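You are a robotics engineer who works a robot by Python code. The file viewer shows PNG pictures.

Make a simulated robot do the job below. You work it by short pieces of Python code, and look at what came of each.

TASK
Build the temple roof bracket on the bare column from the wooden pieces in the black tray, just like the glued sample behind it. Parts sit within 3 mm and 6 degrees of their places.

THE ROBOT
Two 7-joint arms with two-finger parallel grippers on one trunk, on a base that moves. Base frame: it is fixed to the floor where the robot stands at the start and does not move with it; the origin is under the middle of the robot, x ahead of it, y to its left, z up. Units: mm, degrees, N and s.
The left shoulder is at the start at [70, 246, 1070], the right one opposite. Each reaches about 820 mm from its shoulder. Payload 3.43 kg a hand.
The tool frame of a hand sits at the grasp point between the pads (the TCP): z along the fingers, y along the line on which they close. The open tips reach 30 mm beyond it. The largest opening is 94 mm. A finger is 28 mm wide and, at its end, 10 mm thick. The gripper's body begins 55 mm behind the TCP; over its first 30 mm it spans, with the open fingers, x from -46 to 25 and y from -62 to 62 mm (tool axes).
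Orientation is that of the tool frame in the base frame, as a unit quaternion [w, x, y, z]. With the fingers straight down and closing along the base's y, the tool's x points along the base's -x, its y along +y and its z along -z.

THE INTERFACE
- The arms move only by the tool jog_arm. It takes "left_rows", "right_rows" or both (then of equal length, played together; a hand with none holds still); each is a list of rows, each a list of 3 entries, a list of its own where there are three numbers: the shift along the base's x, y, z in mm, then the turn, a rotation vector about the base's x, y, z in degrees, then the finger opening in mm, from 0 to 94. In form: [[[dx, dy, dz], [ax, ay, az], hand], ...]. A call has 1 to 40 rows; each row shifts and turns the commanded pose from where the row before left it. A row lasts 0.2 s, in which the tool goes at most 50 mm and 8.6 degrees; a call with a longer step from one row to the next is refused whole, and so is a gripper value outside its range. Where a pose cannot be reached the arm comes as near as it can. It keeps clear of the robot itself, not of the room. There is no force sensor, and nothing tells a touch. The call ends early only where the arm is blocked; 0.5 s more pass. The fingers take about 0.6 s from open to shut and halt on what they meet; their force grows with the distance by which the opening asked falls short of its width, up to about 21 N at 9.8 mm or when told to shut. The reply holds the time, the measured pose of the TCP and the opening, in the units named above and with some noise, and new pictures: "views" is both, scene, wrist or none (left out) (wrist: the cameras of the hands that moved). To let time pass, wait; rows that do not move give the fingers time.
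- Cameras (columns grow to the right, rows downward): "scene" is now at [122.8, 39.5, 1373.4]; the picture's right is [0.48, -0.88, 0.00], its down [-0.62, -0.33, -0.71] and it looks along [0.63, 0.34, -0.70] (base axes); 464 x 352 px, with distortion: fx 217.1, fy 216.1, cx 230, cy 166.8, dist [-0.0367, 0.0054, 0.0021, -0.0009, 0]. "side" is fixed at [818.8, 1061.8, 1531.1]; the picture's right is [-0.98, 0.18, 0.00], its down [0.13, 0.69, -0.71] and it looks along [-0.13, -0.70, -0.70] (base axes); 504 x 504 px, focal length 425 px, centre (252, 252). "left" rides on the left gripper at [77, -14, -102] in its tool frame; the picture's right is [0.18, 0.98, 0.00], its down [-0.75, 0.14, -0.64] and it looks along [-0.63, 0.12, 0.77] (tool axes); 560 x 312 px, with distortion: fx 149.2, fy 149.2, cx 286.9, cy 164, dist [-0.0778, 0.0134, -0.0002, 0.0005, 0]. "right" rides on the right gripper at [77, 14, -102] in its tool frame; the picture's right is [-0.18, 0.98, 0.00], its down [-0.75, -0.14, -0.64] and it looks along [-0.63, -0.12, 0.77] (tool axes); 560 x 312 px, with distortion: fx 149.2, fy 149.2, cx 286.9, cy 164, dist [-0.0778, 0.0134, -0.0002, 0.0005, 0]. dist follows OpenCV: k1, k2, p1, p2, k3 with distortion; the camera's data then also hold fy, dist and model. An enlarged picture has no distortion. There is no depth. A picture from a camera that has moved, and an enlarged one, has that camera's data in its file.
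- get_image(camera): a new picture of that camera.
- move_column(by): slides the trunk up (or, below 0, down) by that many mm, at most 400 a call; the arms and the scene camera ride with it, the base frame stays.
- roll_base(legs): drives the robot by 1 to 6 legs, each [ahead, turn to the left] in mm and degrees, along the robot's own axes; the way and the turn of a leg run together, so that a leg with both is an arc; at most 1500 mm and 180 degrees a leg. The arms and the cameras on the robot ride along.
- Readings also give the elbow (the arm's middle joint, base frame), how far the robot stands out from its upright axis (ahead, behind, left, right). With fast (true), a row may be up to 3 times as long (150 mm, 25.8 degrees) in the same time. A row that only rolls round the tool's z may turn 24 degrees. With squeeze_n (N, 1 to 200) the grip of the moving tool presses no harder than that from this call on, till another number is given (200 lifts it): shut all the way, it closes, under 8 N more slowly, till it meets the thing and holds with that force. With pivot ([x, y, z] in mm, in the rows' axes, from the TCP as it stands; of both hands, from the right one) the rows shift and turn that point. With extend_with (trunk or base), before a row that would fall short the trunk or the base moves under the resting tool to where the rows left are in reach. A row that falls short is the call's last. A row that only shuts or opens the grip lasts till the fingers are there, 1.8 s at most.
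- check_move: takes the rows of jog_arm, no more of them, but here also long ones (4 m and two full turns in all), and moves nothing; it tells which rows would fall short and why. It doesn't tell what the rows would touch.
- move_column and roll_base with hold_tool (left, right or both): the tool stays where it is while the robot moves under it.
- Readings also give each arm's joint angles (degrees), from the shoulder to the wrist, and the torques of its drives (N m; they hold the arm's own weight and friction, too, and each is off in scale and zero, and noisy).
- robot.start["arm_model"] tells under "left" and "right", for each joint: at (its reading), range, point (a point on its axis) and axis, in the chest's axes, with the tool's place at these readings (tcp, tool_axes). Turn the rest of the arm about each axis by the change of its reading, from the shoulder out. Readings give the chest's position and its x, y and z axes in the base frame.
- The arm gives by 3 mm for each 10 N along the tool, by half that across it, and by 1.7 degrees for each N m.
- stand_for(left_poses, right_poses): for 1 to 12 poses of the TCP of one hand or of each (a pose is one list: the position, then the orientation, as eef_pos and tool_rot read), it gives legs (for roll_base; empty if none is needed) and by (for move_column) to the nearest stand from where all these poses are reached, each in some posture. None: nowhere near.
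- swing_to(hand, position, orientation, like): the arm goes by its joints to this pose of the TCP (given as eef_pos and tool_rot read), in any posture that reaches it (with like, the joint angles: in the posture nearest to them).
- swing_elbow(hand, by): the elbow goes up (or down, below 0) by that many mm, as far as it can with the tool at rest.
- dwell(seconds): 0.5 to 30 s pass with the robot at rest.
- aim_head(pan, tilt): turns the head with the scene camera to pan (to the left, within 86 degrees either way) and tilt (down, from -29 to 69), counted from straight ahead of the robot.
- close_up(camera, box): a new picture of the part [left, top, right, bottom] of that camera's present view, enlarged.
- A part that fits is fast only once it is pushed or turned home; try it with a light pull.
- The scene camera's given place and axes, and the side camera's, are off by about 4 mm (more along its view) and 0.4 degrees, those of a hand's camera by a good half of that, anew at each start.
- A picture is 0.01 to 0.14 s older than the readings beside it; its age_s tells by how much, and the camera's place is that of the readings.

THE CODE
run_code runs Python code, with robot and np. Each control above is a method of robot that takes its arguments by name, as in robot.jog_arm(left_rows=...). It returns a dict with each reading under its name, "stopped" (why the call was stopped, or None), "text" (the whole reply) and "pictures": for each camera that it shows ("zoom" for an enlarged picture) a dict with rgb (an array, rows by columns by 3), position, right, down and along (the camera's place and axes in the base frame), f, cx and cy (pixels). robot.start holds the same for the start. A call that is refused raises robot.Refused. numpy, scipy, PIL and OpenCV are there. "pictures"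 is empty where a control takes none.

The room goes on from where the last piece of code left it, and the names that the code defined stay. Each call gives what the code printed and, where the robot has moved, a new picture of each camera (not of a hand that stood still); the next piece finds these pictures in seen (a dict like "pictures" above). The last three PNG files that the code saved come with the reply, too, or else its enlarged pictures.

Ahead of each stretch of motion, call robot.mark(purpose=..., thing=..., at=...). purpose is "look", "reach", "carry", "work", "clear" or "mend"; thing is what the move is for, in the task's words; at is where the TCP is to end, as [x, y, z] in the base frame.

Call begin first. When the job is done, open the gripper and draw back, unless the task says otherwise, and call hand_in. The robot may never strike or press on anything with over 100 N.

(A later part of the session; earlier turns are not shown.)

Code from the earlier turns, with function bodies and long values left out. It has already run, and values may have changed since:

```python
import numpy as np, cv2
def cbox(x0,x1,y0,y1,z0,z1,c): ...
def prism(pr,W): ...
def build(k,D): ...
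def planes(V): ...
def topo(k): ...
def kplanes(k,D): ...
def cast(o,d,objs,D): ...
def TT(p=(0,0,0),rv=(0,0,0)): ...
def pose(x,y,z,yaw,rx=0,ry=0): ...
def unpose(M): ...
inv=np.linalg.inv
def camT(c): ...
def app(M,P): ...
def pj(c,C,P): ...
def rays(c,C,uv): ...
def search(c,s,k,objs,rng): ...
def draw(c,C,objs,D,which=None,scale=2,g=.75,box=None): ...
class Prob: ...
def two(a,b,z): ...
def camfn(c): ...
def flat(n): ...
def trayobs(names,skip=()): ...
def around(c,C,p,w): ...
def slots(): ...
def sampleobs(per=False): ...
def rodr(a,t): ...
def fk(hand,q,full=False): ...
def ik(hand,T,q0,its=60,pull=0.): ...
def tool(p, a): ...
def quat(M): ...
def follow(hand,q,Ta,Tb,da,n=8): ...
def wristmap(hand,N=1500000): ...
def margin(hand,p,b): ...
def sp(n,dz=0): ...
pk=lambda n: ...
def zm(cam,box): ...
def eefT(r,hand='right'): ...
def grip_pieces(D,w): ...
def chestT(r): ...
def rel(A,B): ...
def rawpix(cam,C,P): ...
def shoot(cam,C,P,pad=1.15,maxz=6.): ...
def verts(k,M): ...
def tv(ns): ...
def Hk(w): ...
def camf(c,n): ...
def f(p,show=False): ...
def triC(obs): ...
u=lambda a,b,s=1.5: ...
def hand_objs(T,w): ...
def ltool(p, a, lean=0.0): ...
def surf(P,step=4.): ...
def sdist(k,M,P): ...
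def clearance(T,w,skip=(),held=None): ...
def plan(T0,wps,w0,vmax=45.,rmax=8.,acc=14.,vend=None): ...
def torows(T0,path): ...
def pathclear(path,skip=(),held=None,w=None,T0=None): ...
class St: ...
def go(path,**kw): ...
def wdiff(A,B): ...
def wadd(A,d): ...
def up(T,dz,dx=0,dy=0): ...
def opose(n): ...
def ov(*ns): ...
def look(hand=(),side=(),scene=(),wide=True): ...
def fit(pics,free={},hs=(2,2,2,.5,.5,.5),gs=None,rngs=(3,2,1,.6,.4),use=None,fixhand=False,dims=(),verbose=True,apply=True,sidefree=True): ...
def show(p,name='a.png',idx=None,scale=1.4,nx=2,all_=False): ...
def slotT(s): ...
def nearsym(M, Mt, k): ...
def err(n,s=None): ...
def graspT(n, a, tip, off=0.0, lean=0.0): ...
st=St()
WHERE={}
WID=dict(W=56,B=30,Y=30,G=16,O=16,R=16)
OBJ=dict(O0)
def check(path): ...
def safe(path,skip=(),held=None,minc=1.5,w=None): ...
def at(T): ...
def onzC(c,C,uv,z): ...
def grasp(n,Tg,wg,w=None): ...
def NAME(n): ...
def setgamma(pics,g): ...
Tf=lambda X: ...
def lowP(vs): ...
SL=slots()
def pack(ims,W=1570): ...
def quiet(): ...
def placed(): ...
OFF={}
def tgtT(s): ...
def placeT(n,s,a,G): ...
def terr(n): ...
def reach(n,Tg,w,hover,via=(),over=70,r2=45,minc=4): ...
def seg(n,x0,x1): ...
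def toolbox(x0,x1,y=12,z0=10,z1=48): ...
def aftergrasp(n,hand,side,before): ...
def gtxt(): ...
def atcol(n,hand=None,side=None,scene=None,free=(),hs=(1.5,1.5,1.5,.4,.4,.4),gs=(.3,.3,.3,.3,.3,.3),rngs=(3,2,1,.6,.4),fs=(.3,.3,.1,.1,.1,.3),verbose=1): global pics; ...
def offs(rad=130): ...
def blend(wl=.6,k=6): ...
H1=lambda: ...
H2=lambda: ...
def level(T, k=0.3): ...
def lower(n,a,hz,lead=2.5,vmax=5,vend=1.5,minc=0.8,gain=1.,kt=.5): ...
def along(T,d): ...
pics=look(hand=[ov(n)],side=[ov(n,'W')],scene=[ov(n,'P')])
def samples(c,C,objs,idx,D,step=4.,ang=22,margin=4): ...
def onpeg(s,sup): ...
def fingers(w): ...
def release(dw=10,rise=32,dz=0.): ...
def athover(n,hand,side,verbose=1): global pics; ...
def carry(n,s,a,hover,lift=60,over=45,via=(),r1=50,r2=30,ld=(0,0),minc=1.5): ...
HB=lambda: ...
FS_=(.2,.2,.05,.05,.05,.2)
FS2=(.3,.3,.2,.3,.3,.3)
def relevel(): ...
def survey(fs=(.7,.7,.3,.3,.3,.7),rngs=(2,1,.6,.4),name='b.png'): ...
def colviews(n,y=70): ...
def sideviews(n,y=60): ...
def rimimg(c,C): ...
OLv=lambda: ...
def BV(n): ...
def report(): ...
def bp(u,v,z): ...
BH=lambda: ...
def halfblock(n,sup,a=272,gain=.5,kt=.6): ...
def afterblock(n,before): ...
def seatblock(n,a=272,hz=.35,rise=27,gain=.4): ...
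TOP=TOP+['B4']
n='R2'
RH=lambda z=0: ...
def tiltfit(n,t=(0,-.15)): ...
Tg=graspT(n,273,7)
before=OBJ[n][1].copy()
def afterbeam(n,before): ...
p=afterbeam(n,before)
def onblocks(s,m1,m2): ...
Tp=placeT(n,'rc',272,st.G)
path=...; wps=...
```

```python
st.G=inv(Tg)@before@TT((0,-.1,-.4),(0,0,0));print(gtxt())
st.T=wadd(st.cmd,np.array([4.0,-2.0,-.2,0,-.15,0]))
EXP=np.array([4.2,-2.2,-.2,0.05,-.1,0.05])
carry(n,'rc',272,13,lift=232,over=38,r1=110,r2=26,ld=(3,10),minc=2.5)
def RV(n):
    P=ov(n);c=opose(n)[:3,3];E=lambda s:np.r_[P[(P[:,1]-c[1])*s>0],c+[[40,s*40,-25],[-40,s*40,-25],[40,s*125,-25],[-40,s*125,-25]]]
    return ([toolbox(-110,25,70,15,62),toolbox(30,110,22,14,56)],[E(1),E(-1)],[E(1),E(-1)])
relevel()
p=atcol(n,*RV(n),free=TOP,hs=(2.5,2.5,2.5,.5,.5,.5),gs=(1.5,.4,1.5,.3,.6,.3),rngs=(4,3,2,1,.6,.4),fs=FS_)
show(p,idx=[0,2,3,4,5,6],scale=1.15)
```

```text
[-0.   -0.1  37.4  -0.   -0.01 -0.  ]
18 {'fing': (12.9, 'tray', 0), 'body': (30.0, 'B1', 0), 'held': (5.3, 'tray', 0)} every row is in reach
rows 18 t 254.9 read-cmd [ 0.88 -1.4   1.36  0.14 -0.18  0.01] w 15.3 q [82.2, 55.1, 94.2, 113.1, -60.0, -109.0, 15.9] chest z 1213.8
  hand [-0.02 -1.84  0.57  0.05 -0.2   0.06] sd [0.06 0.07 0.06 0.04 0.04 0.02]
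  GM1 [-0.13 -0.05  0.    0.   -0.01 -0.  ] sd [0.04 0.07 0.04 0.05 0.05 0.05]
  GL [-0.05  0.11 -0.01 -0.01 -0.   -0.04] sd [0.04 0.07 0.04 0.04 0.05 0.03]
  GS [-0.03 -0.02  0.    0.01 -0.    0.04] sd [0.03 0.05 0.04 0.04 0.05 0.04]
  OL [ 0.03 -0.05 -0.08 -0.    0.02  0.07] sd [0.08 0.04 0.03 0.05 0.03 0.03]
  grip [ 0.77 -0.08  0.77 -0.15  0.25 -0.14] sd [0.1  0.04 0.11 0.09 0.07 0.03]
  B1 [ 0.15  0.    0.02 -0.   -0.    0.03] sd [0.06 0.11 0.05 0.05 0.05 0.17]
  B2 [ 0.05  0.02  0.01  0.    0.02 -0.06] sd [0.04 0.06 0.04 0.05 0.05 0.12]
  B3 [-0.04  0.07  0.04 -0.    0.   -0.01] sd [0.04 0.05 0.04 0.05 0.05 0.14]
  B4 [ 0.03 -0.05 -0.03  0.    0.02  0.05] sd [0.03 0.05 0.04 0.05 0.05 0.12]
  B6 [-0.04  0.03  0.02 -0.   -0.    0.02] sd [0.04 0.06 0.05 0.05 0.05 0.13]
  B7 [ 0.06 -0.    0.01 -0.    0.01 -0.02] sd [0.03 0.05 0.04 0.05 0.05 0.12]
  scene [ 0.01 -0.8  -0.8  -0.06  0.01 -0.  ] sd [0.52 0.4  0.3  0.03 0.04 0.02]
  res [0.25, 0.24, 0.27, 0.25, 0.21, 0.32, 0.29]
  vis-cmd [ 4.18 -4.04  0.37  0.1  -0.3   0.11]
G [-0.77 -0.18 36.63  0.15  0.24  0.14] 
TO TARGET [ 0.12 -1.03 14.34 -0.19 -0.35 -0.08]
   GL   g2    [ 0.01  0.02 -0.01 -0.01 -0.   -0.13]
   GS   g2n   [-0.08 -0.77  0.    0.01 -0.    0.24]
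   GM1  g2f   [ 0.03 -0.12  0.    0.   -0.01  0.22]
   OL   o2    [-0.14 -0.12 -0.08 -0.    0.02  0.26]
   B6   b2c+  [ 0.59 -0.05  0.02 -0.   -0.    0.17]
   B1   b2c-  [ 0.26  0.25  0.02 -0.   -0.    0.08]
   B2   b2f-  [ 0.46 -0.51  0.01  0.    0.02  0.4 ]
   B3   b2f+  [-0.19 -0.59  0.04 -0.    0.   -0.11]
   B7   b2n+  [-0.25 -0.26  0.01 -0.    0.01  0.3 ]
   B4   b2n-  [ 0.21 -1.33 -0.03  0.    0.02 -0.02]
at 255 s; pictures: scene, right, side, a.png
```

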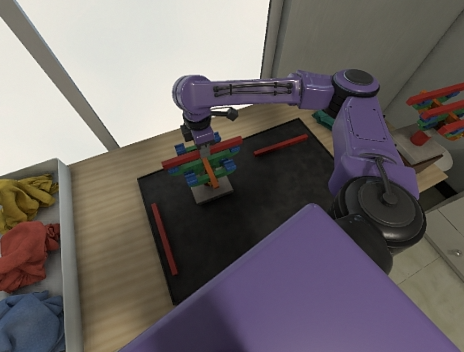

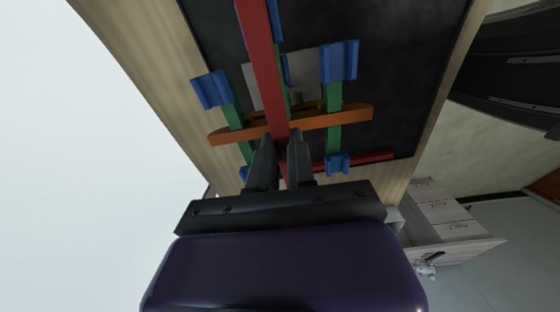

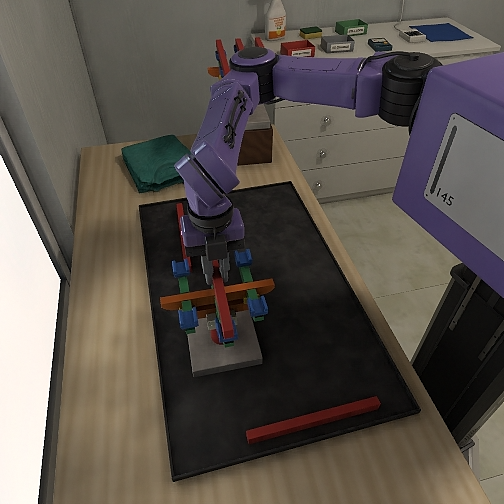

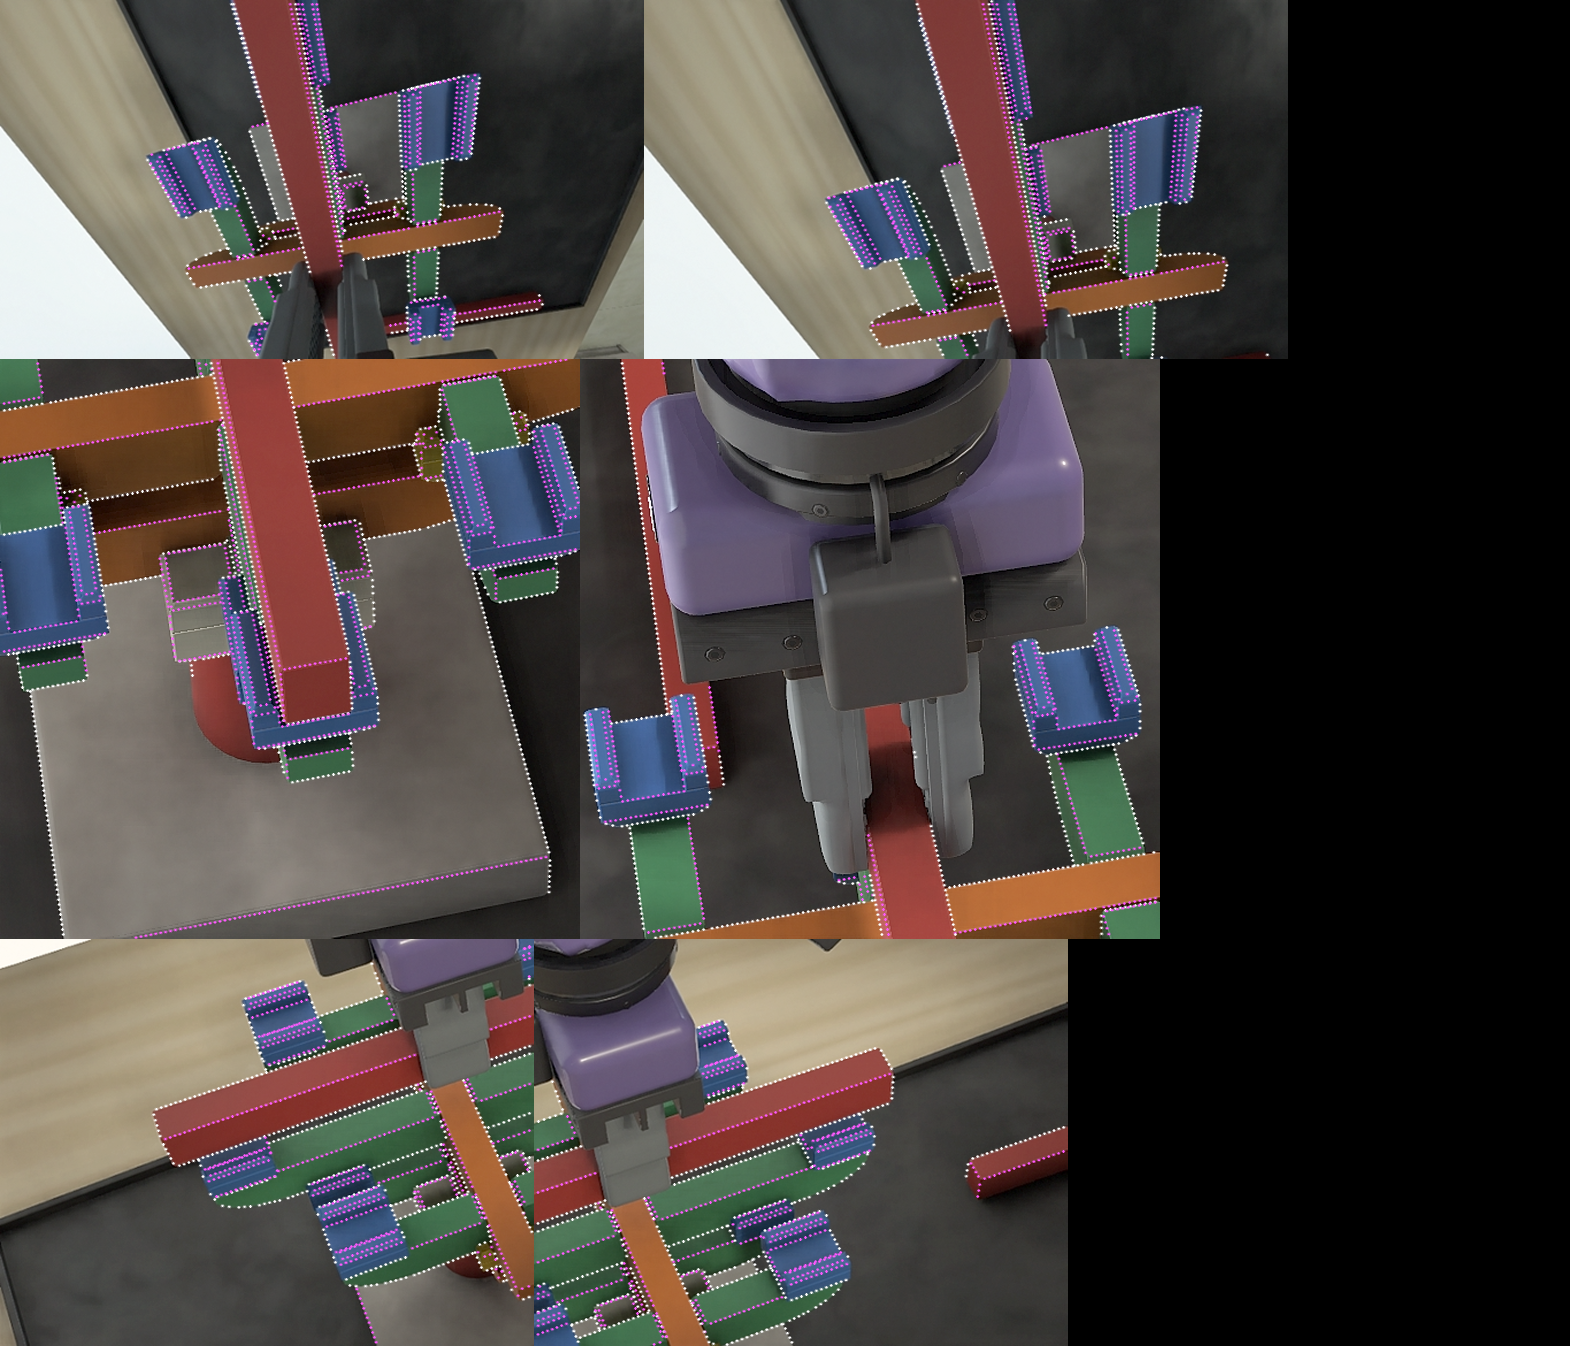

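```python
relevel();onblocks('rc','B6','B1')
lower(n,272,4,lead=4,gain=.45,kt=.4)
p=atcol(n,*RV(n),free=TOP,hs=(1,1,1,.3,.3,.3),gs=(.15,)*6,rngs=(2,1,.6,.4),fs=FS2,verbose=0)
show(p,idx=[0,3,5,6],scale=1.15)
```

```text
target rc [ 0.42  0.    0.   -0.1 ]
{'fing': (24.6, 'GL', 4), 'body': (30.0, 'B1', 0), 'held': (0.3, 'B6', 3)}
rows 5 t 256.1 read-cmd [ 0.64 -1.52  3.2   0.06 -0.32 -0.05] w 15.3 q [81.3, 54.8, 93.7, 112.9, -61.7, -107.6, 15.4] chest z 1213.8
G [-0.71 -0.19 36.73  0.04  0.22  0.09] 
TO TARGET [ 0.09  0.27  4.76 -0.16 -0.28 -0.13]
   GL   g2    [ 0.01  0.07  0.06 -0.02 -0.   -0.14]
   GS   g2n   [-0.05 -0.77  0.01  0.01 -0.04  0.25]
   GM1  g2f   [ 0.04 -0.16 -0.02 -0.   -0.04  0.21]
   OL   o2    [-0.14 -0.19 -0.21  0.    0.06  0.24]
   B6   b2c+  [ 0.7   0.12  0.12 -0.07 -0.05 -0.03]
   B1   b2c-  [ 0.28  0.23  0.01  0.02 -0.07 -0.03]
   B2   b2f-  [ 0.33 -0.67 -0.11  0.01  0.43  0.37]
   B3   b2f+  [-0.25 -0.53  0.13  0.01  0.11 -0.14]
   B7   b2n+  [-0.3  -0.28 -0.02 -0.06  0.2   0.27]
   B4   b2n-  [ 0.16 -1.4  -0.11  0.09  0.19  0.02]
at 256 s; pictures: scene, right, side, a.png
```

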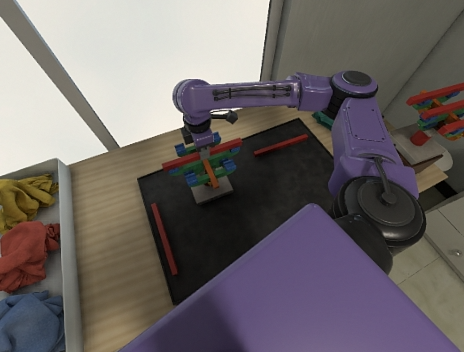

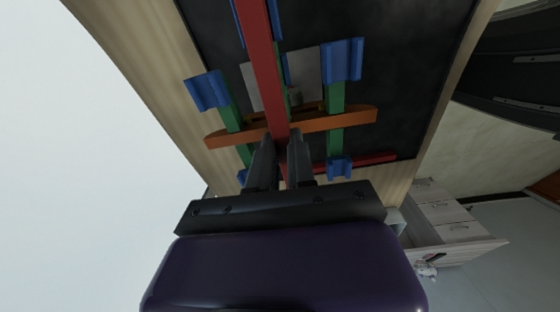

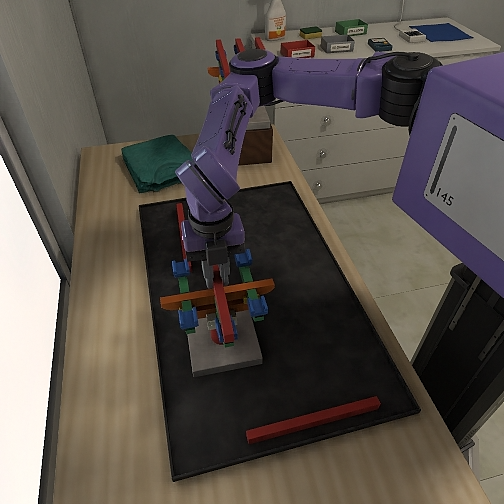

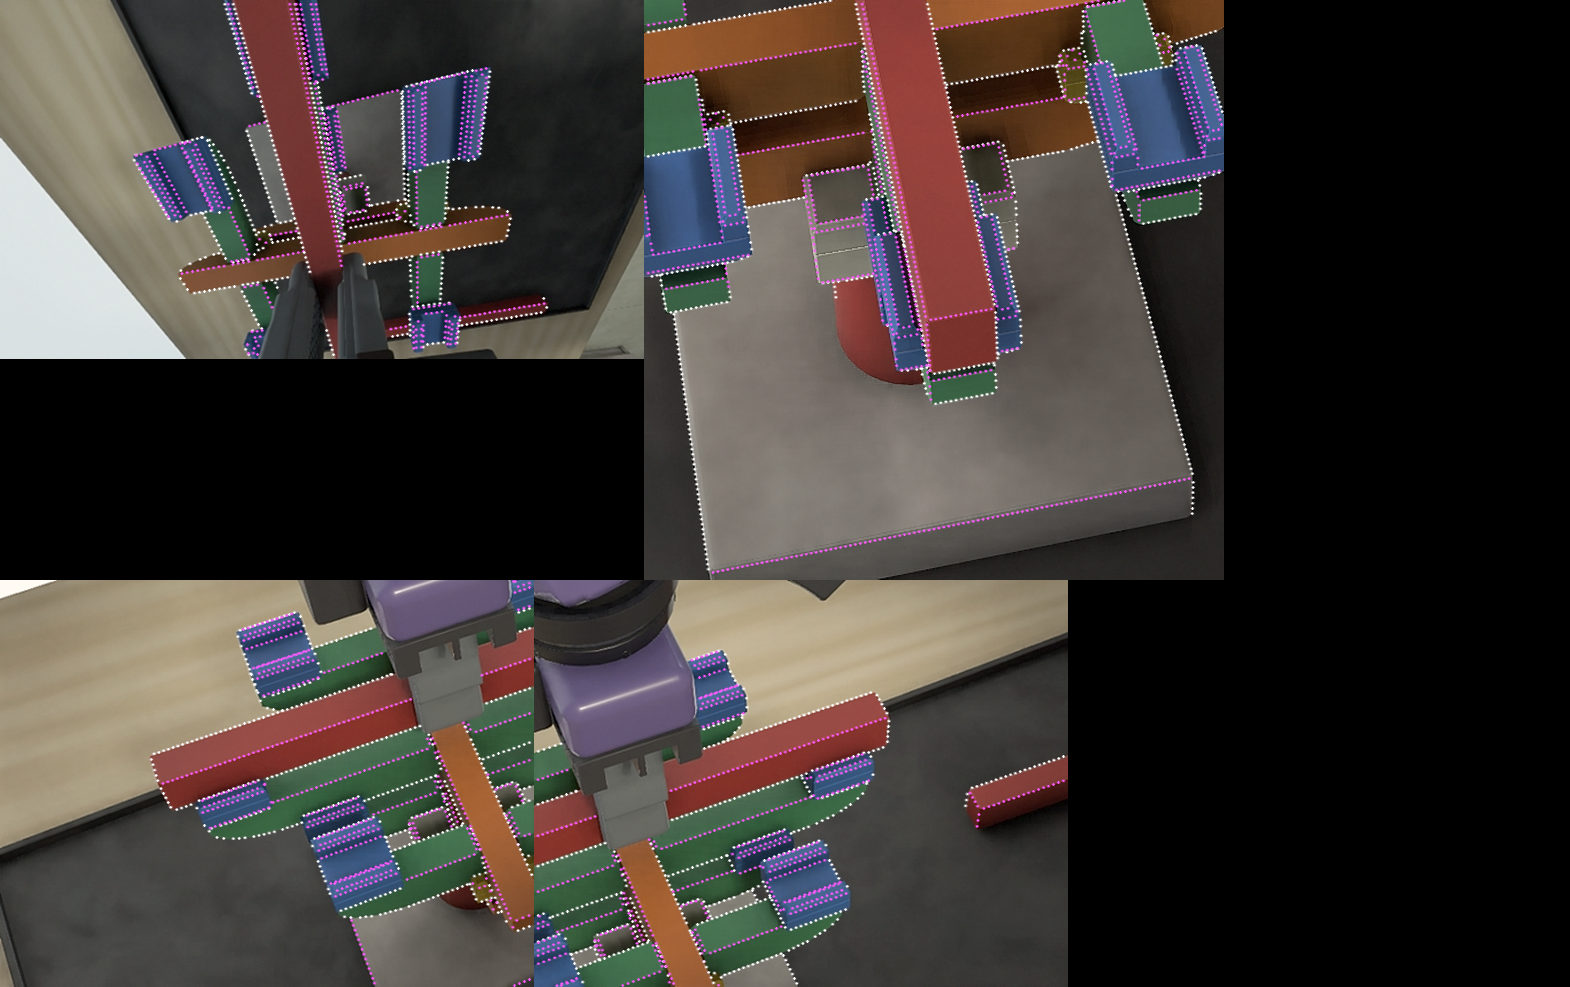

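```python
def seatbeam(n,hz=.3,gain=.3,kt=.4):
    relevel()
    lower(n,272,hz,gain=gain,kt=kt)
    p=atcol(n,*RV(n),free=TOP,hs=(1,1,1,.3,.3,.3),gs=(.1,)*6,rngs=(2,1,.6,.4),fs=FS2,verbose=0)
    e=terr(n);tilt=max(np.abs(err(m)[[2,3]]).max() for m in ('GL','GS','GM1'))
    ok=np.abs(err(n)[:2]).max()<1.1 and -.6<e[2]<1.5 and np.abs(e[3:]).max()<1 and tilt<.6
    if not ok: print('NOT RELEASED',e,tilt);return p
    relevel()
    release(10,26,dz=max(0,e[2]-.3) if e[2]>.7 else 0.)
    relevel()
    v=RV(n)
    p=atcol(n,[toolbox(-110,25,70,40,88),toolbox(30,110,22,40,82)],v[1],v[2],free=TOP+[n],fs=(.4,.6,.4,.3,.3,.4),verbose=0)
    return p
p=seatbeam(n)
show(p,idx=[0,3,5,6],scale=1.15)
```

```text
{'fing': (21.0, 'GL', 3), 'body': (30.0, 'B1', 0), 'held': (0.1, 'B6', 3)}
rows 4 t 257.1 read-cmd [ 1.69 -2.4   2.96  0.32  0.06  0.07] w 15.3 q [80.8, 54.7, 93.5, 112.3, -62.0, -106.9, 14.6] chest z 1213.8
G [-0.73 -0.19 36.76  0.05  0.21  0.07] 
TO TARGET [ 0.42  0.39  0.06  0.04  0.19 -0.14]
   GL   g2    [-0.    0.11  0.18 -0.05 -0.25 -0.19]
   GS   g2n   [-0.05 -0.76 -0.03  0.04 -0.09  0.23]
   GM1  g2f   [ 0.06 -0.15 -0.01  0.   -0.11  0.22]
   OL   o2    [-0.12 -0.22 -0.2  -0.05  0.06  0.24]
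   B6   b2c+  [ 0.79  0.13  0.11  0.06 -0.02 -0.12]
   B1   b2c-  [ 0.31  0.26  0.05 -0.01 -0.05 -0.1 ]
   B2   b2f-  [ 0.34 -0.62 -0.06  0.02  0.41  0.36]
   B3   b2f+  [-0.25 -0.5   0.17  0.01  0.12 -0.15]
   B7   b2n+  [-0.31 -0.29 -0.03  0.02  0.24  0.24]
   B4   b2n-  [ 0.16 -1.39 -0.12  0.05  0.11  0.01]
{'fing': (4.8, 'R2', 0), 'body': (30.0, 'B1', 0)}
rows 5 t 258.8 read-cmd [ 3.39 -2.2   1.16  0.16  0.05 -0.09] w 26.2 q [82.4, 55.0, 95.6, 112.9, -58.0, -110.8, 16.7] chest z 1215.8
   GL   g2    [-0.08  0.04  0.38 -0.2  -0.53 -0.26]
   GS   g2n   [-0.06 -0.78 -0.04  0.03 -0.06  0.25]
   GM1  g2f   [ 0.05 -0.15 -0.01  0.   -0.08  0.21]
   OL   o2    [-0.17 -0.21 -0.24  0.01  0.05  0.23]
   B6   b2c+  [ 0.75  0.17  0.11  0.01 -0.05 -0.11]
   B1   b2c-  [ 0.33  0.24 -0.03  0.01 -0.08 -0.08]
   B2   b2f-  [ 0.36 -0.6  -0.03  0.03  0.34  0.36]
   B3   b2f+  [-0.25 -0.44  0.25  0.06  0.11 -0.17]
   B7   b2n+  [-0.31 -0.27 -0.02 -0.01  0.24  0.2 ]
   B4   b2n-  [ 0.12 -1.44 -0.17  0.09  0.3  -0.01]
   R2   rc    [ 0.79  0.44  0.09  0.03 -0.   -0.21]
at 259 s; pictures: scene, right, side, a.png
```

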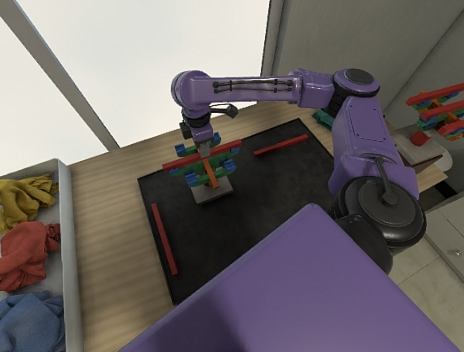

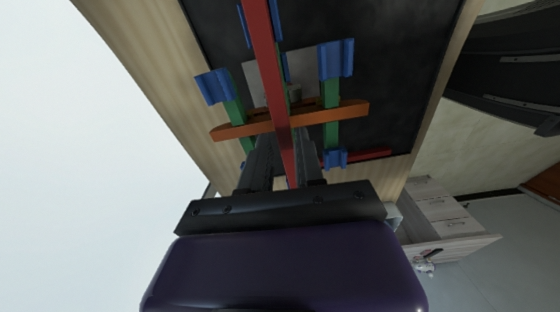

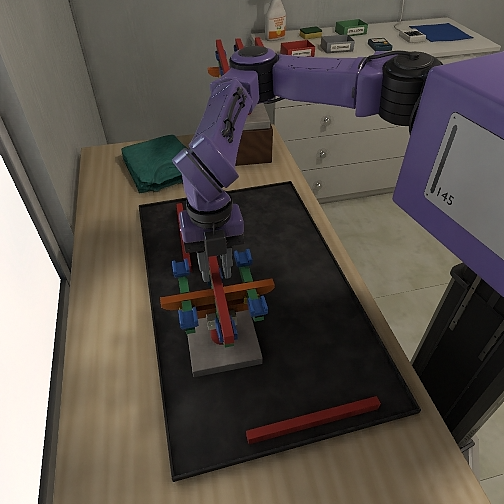

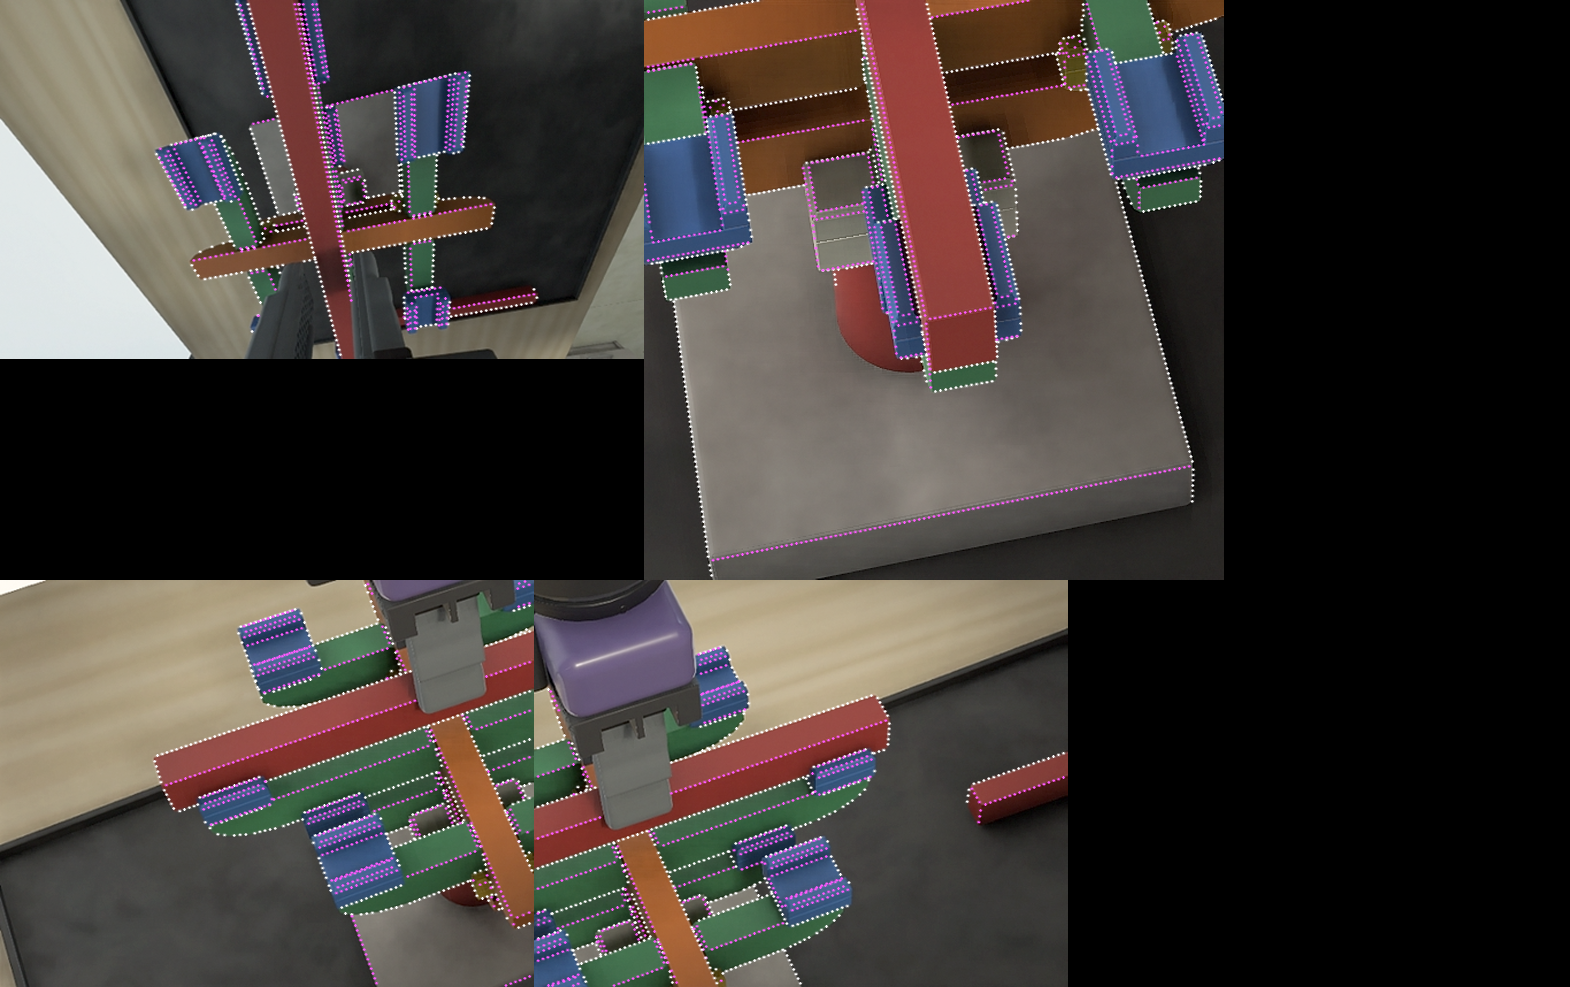

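```python
relevel();TOP=['GS','GM1','OL','B6','B1','B2','B3','B7','B4','R2']
n='R1'
Tg=graspT(n,271,7)
wps=[(up(st.T,18,4,-35),28,25),(tool([822,345,1012],272),28,70),(up(Tg,90),28,60),(up(Tg,23),28,0)]
path=plan(st.T,wps,st.w,vmax=46,acc=14,vend=9)
print([clearance(M,w)['fing'][0] for M,w in path])
safe(path,minc=5)
robot.mark(purpose='reach',thing=NAME(n),at=at(Tg))
go(path)
pics=look(*RH(23),scene=[ov(n)])
d=wdiff(st.cmd,st.T);d[3:5]=(0,-.15);st.T=wadd(st.cmd,d)
p=fit(pics,hs=(2,2,1.5,.12,.1,.3),free={n:(.7,.7,.02,.02,.02,.5)},rngs=(4,3,2,1,.6,.4),verbose=2)
print(unpose(OBJ[n][1]))
show(p,idx=[0,1,3,4],scale=1.2)
```

```text
[12.9, 21.5, 25.9, 23.2, 20.2, 30.0, 30.0, 30.0, 30.0, 30.0, 30.0, 26.8, 13.1, 8.1]
14 {'fing': (8.1, 'R1', 13), 'body': (30.0, 'B1', 0)} every row is in reach
rows 14 t 261.9 read-cmd [ 1.75 -2.49  2.28  0.21 -0.    0.1 ] w 27.7 q [70.0, 80.8, 80.1, 84.4, -70.9, -70.9, -52.8] chest z 1212.4
  hand [-1.17 -0.02  4.37 -0.03 -0.01  0.1 ] sd [0.13 2.   0.5  0.12 0.1  0.05]
  R1 [-0.    0.13 -0.    0.    0.    0.01] sd [0.04 0.34 0.02 0.02 0.02 0.04]
  scene [-0.26  0.23 -0.55  0.01 -0.01  0.01] sd [1.06 1.06 1.2  0.07 0.07 0.05]
  v 0 right R1:144/0.08
  v 1 right R1:112/0.13
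  v 2 right R1:153/0.06
  v 3 side GM1:8/0.17 GL:13/0.40 R1:162/0.23 R2:150/0.37 B1:139/0.39 B2:217/0.31 B5:87/0.51
  v 4 scene R1:152/0.21
  vis-cmd [ 3.14 -3.66  3.99 -0.03 -0.16  0.04]
[844.851 215.378 763.342  91.148   0.001  -0.   ]
at 262 s; pictures: scene, right, side, a.png
```

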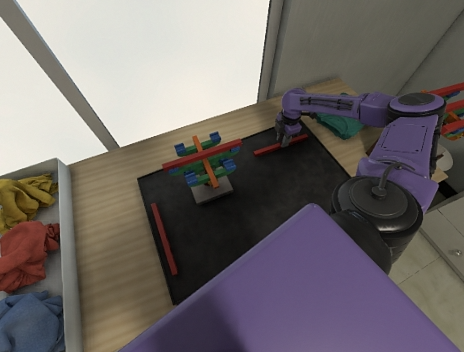

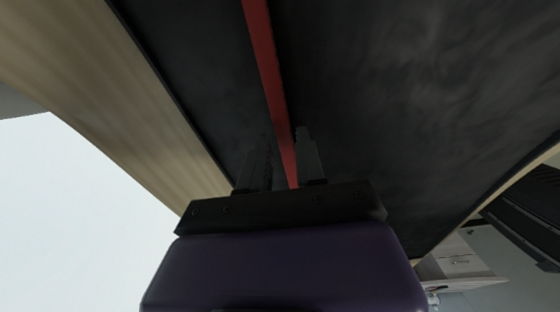

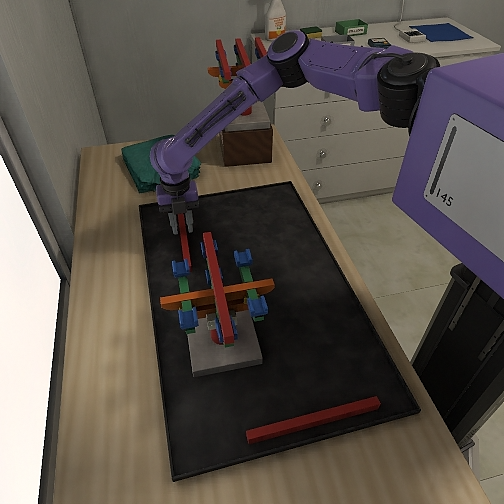

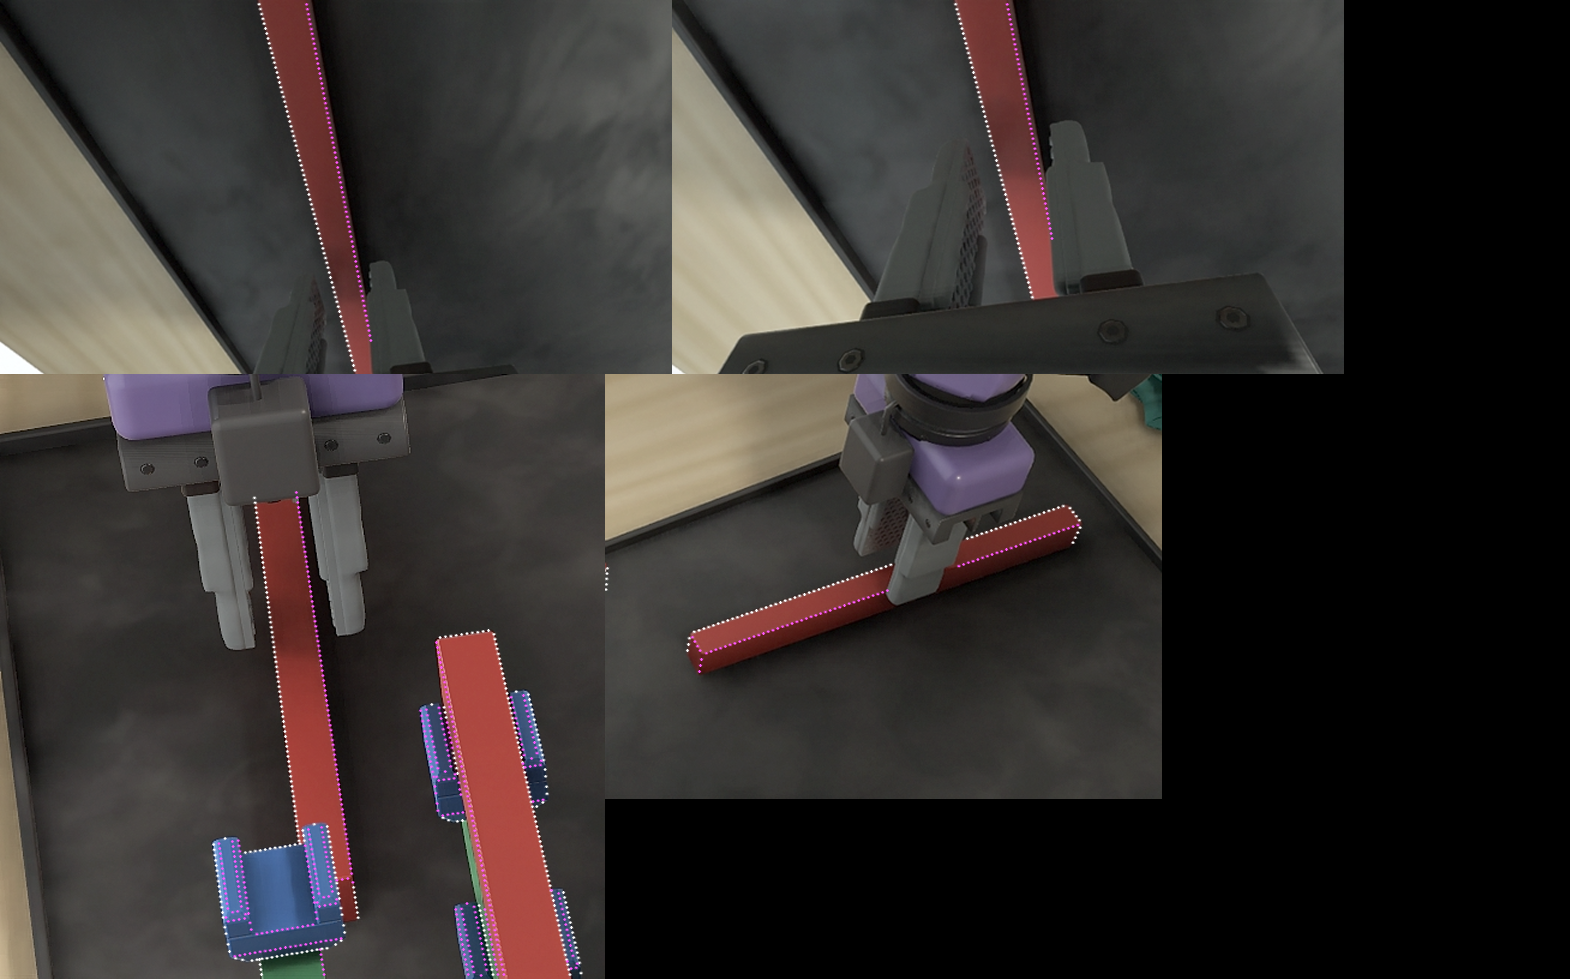

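```python
d=wdiff(st.cmd,st.T);d[1:5]=(-2.6,-.2,0,-.15);st.T=wadd(st.cmd,d)
p=fit(pics,hs=(2,.3,.05,.05,.05,.3),free={n:(.4,.5,.02,.02,.02,.3)},rngs=(2,1,.6))
Tg=graspT(n,271,7);before=OBJ[n][1].copy()
grasp(n,Tg,9)
assert 13.5<st.wr<17
pics=look(*RH(0),scene=[ov(n)])
p=fit(pics,hs=(1.2,.3,.1,.1,.1,.3),gs=(.5,.4,.15,.1,.1,.3),rngs=(2,1,.6,.4));print('G',gtxt(),'moved',wdiff(before,opose(n)).round(2))
show(p,idx=[0,1,3,4],scale=1.2)
```

```text
hand [ 0.74  0.    0.01 -0.02 -0.01 -0.02] sd [0.07 0.3  0.05 0.05 0.05 0.05]
  R1 [ 0.    0.03 -0.    0.    0.    0.  ] sd [0.05 0.31 0.02 0.02 0.02 0.04]
  scene [-0.27  0.24 -0.55  0.01 -0.02  0.01] sd [1.06 1.06 1.2  0.07 0.07 0.05]
  res [0.17, 0.18, 0.26, 0.31, 0.21]
  vis-cmd [ 3.88 -2.6  -0.19 -0.02 -0.16  0.02]
5 {'fing': (5.7, 'R1', 0), 'body': (30.0, 'B1', 0)} every row is in reach
rows 6 t 263.8 read-cmd [ 0.83 -1.71  2.77 -0.1  -0.08  0.16] w 15.6 q [68.3, 78.2, 78.4, 81.0, -71.2, -66.8, -55.0] chest z 1212.4
  hand [ 0.28 -0.06  0.01 -0.    0.01  0.13] sd [0.12 0.28 0.1  0.09 0.1  0.08]
  grip [-0.16 -0.11 -0.06  0.03 -0.05 -0.1 ] sd [0.38 0.07 0.14 0.1  0.09 0.05]
  scene [-0.21  0.11 -0.56  0.01 -0.01  0.04] sd [1.07 1.07 1.23 0.07 0.07 0.08]
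  res [0.13, 0.1, 0.12, 0.32, 0.21]
  vis-cmd [ 4.16 -2.66 -0.18 -0.02 -0.14  0.15]
G [ 0.16 -0.11 37.06 -0.03 -0.05  0.1 ] moved [ 0.38 -0.22 -0.06  0.04  0.04  0.04]
at 264 s; pictures: scene, right, side, a.png
```

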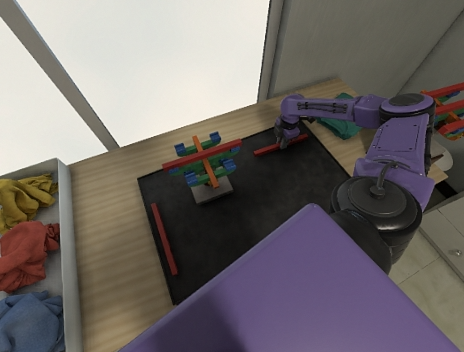

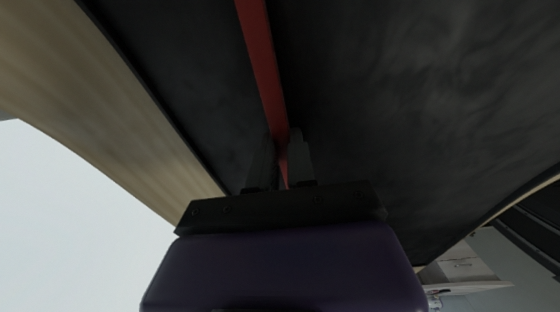

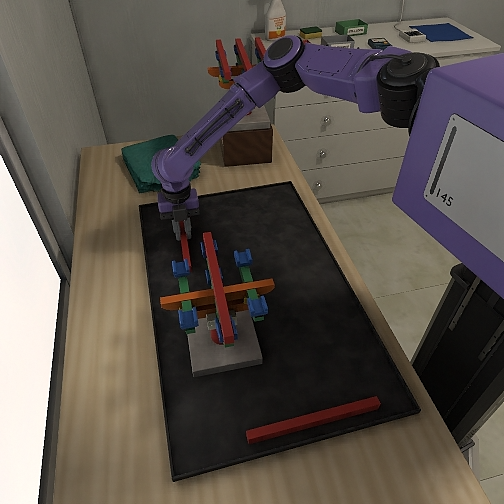

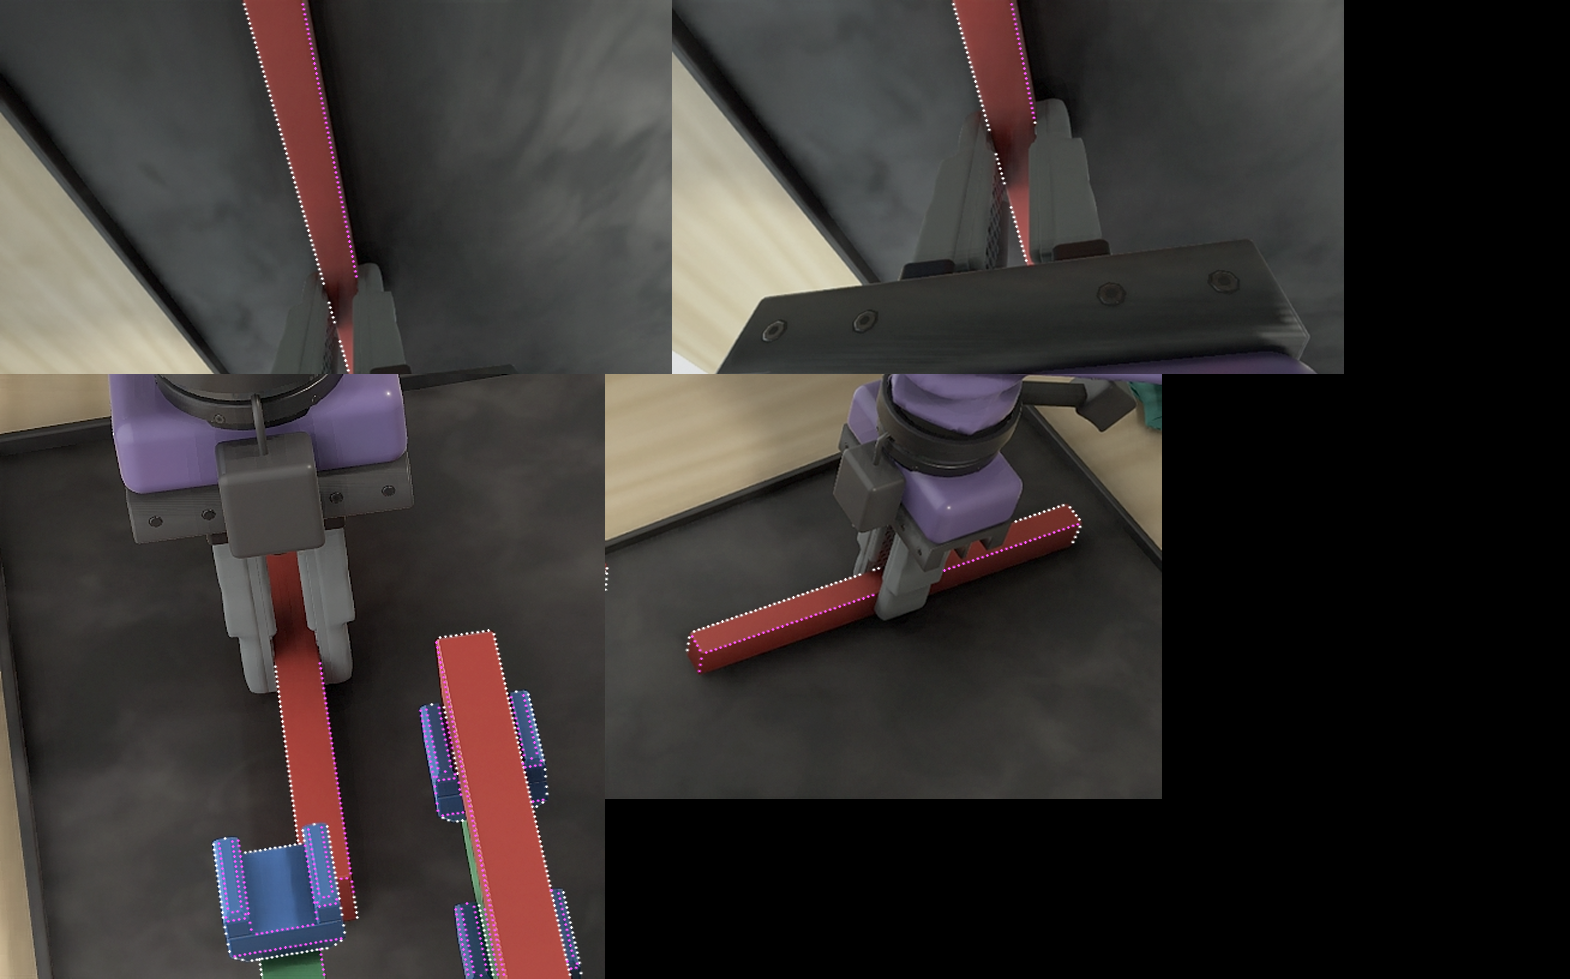

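```python
relevel();onblocks('rf','B3','B2')
EXP=np.array([4.2,-2.6,0,0.05,-.15,0.05])
carry(n,'rf',272,13,lift=230,over=38,r1=110,r2=26,ld=(2,10),minc=2.5)
relevel()
p=atcol(n,*RV(n),free=TOP,hs=(2.5,2.5,2.5,.5,.5,.5),gs=(1.5,.4,1.5,.3,.6,.3),rngs=(4,3,2,1,.6,.4),fs=FS_)
show(p,idx=[0,2,3,4,5,6],scale=1.15)
```

```text
target rf [0.06 0.   0.   0.29]
18 {'fing': (12.9, 'tray', 0), 'body': (30.0, 'B1', 0), 'held': (5.4, 'B3', 17)} every row is in reach
rows 18 t 267.8 read-cmd [ 2.36 -1.35  2.29  0.26 -0.12 -0.04] w 15.6 q [87.4, 49.2, 89.3, 98.7, -58.5, -106.0, 5.8] chest z 1211.8
  hand [ 0.36 -0.24  0.6   0.06 -0.01 -0.17] sd [0.05 0.09 0.11 0.04 0.04 0.02]
  GM1 [-0.15 -0.07 -0.01  0.01 -0.01 -0.07] sd [0.06 0.1  0.05 0.05 0.05 0.08]
  GS [-0.1   0.17 -0.01 -0.01  0.    0.02] sd [0.07 0.09 0.05 0.05 0.05 0.09]
  OL [ 0.04  0.08 -0.05 -0.02  0.09 -0.01] sd [0.06 0.04 0.04 0.05 0.04 0.03]
  grip [ 1.11 -0.04  0.29  0.03 -0.19 -0.01] sd [0.12 0.04 0.14 0.12 0.07 0.03]
  R2 [-0.06  0.01  0.02  0.03 -0.01 -0.03] sd [0.02 0.08 0.04 0.03 0.04 0.02]
  B1 [-0.12  0.02 -0.01 -0.    0.    0.04] sd [0.04 0.1  0.05 0.05 0.05 0.15]
  B2 [ 0.21 -0.19  0.02  0.   -0.    0.03] sd [0.07 0.11 0.05 0.05 0.05 0.18]
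  B3 [ 0.05 -0.05  0.02 -0.    0.   -0.01] sd [0.03 0.07 0.05 0.05 0.05 0.13]
  B4 [-0.03  0.06  0.    0.    0.   -0.05] sd [0.07 0.09 0.05 0.05 0.05 0.16]
  B6 [-0.01  0.01  0.01  0.   -0.   -0.04] sd [0.04 0.09 0.05 0.05 0.05 0.15]
  B7 [-0.04  0.13 -0.   -0.    0.    0.01] sd [0.07 0.1  0.05 0.05 0.05 0.18]
  scene [ 0.45 -1.74 -1.26 -0.14 -0.    0.05] sd [0.73 0.58 0.36 0.05 0.06 0.02]
  res [0.23, 0.21, 0.26, 0.31, 0.37, 0.31, 0.3]
  vis-cmd [ 4.56 -2.84  0.6   0.11 -0.16 -0.12]
G [-0.94 -0.15 36.77 -0.06 -0.25  0.11] 
TO TARGET [ 0.4   0.89 13.89  0.25  0.02 -0.18]
   GL   g2    [-0.08  0.04  0.    0.    0.   -0.27]
   GS   g2n   [-0.15 -0.62 -0.01 -0.01  0.    0.27]
   GM1  g2f   [-0.11 -0.22 -0.01  0.01 -0.01  0.14]
   OL   o2    [-0.13 -0.13 -0.05 -0.01  0.09  0.22]
   B6   b2c+  [ 0.74  0.18  0.01  0.   -0.   -0.15]
   B1   b2c-  [ 0.21  0.26 -0.01 -0.    0.   -0.03]
   B2   b2f-  [ 0.57 -0.8   0.02  0.   -0.    0.38]
   B3   b2f+  [-0.2  -0.5   0.02 -0.    0.   -0.17]
   B7   b2n+  [-0.35 -0.13 -0.   -0.    0.    0.22]
   B4   b2n-  [ 0.09 -1.37  0.    0.    0.   -0.06]
   R2   rc    [ 0.74  0.46  0.02  0.03 -0.01 -0.24]
at 268 s; pictures: scene, right, side, a.png
```

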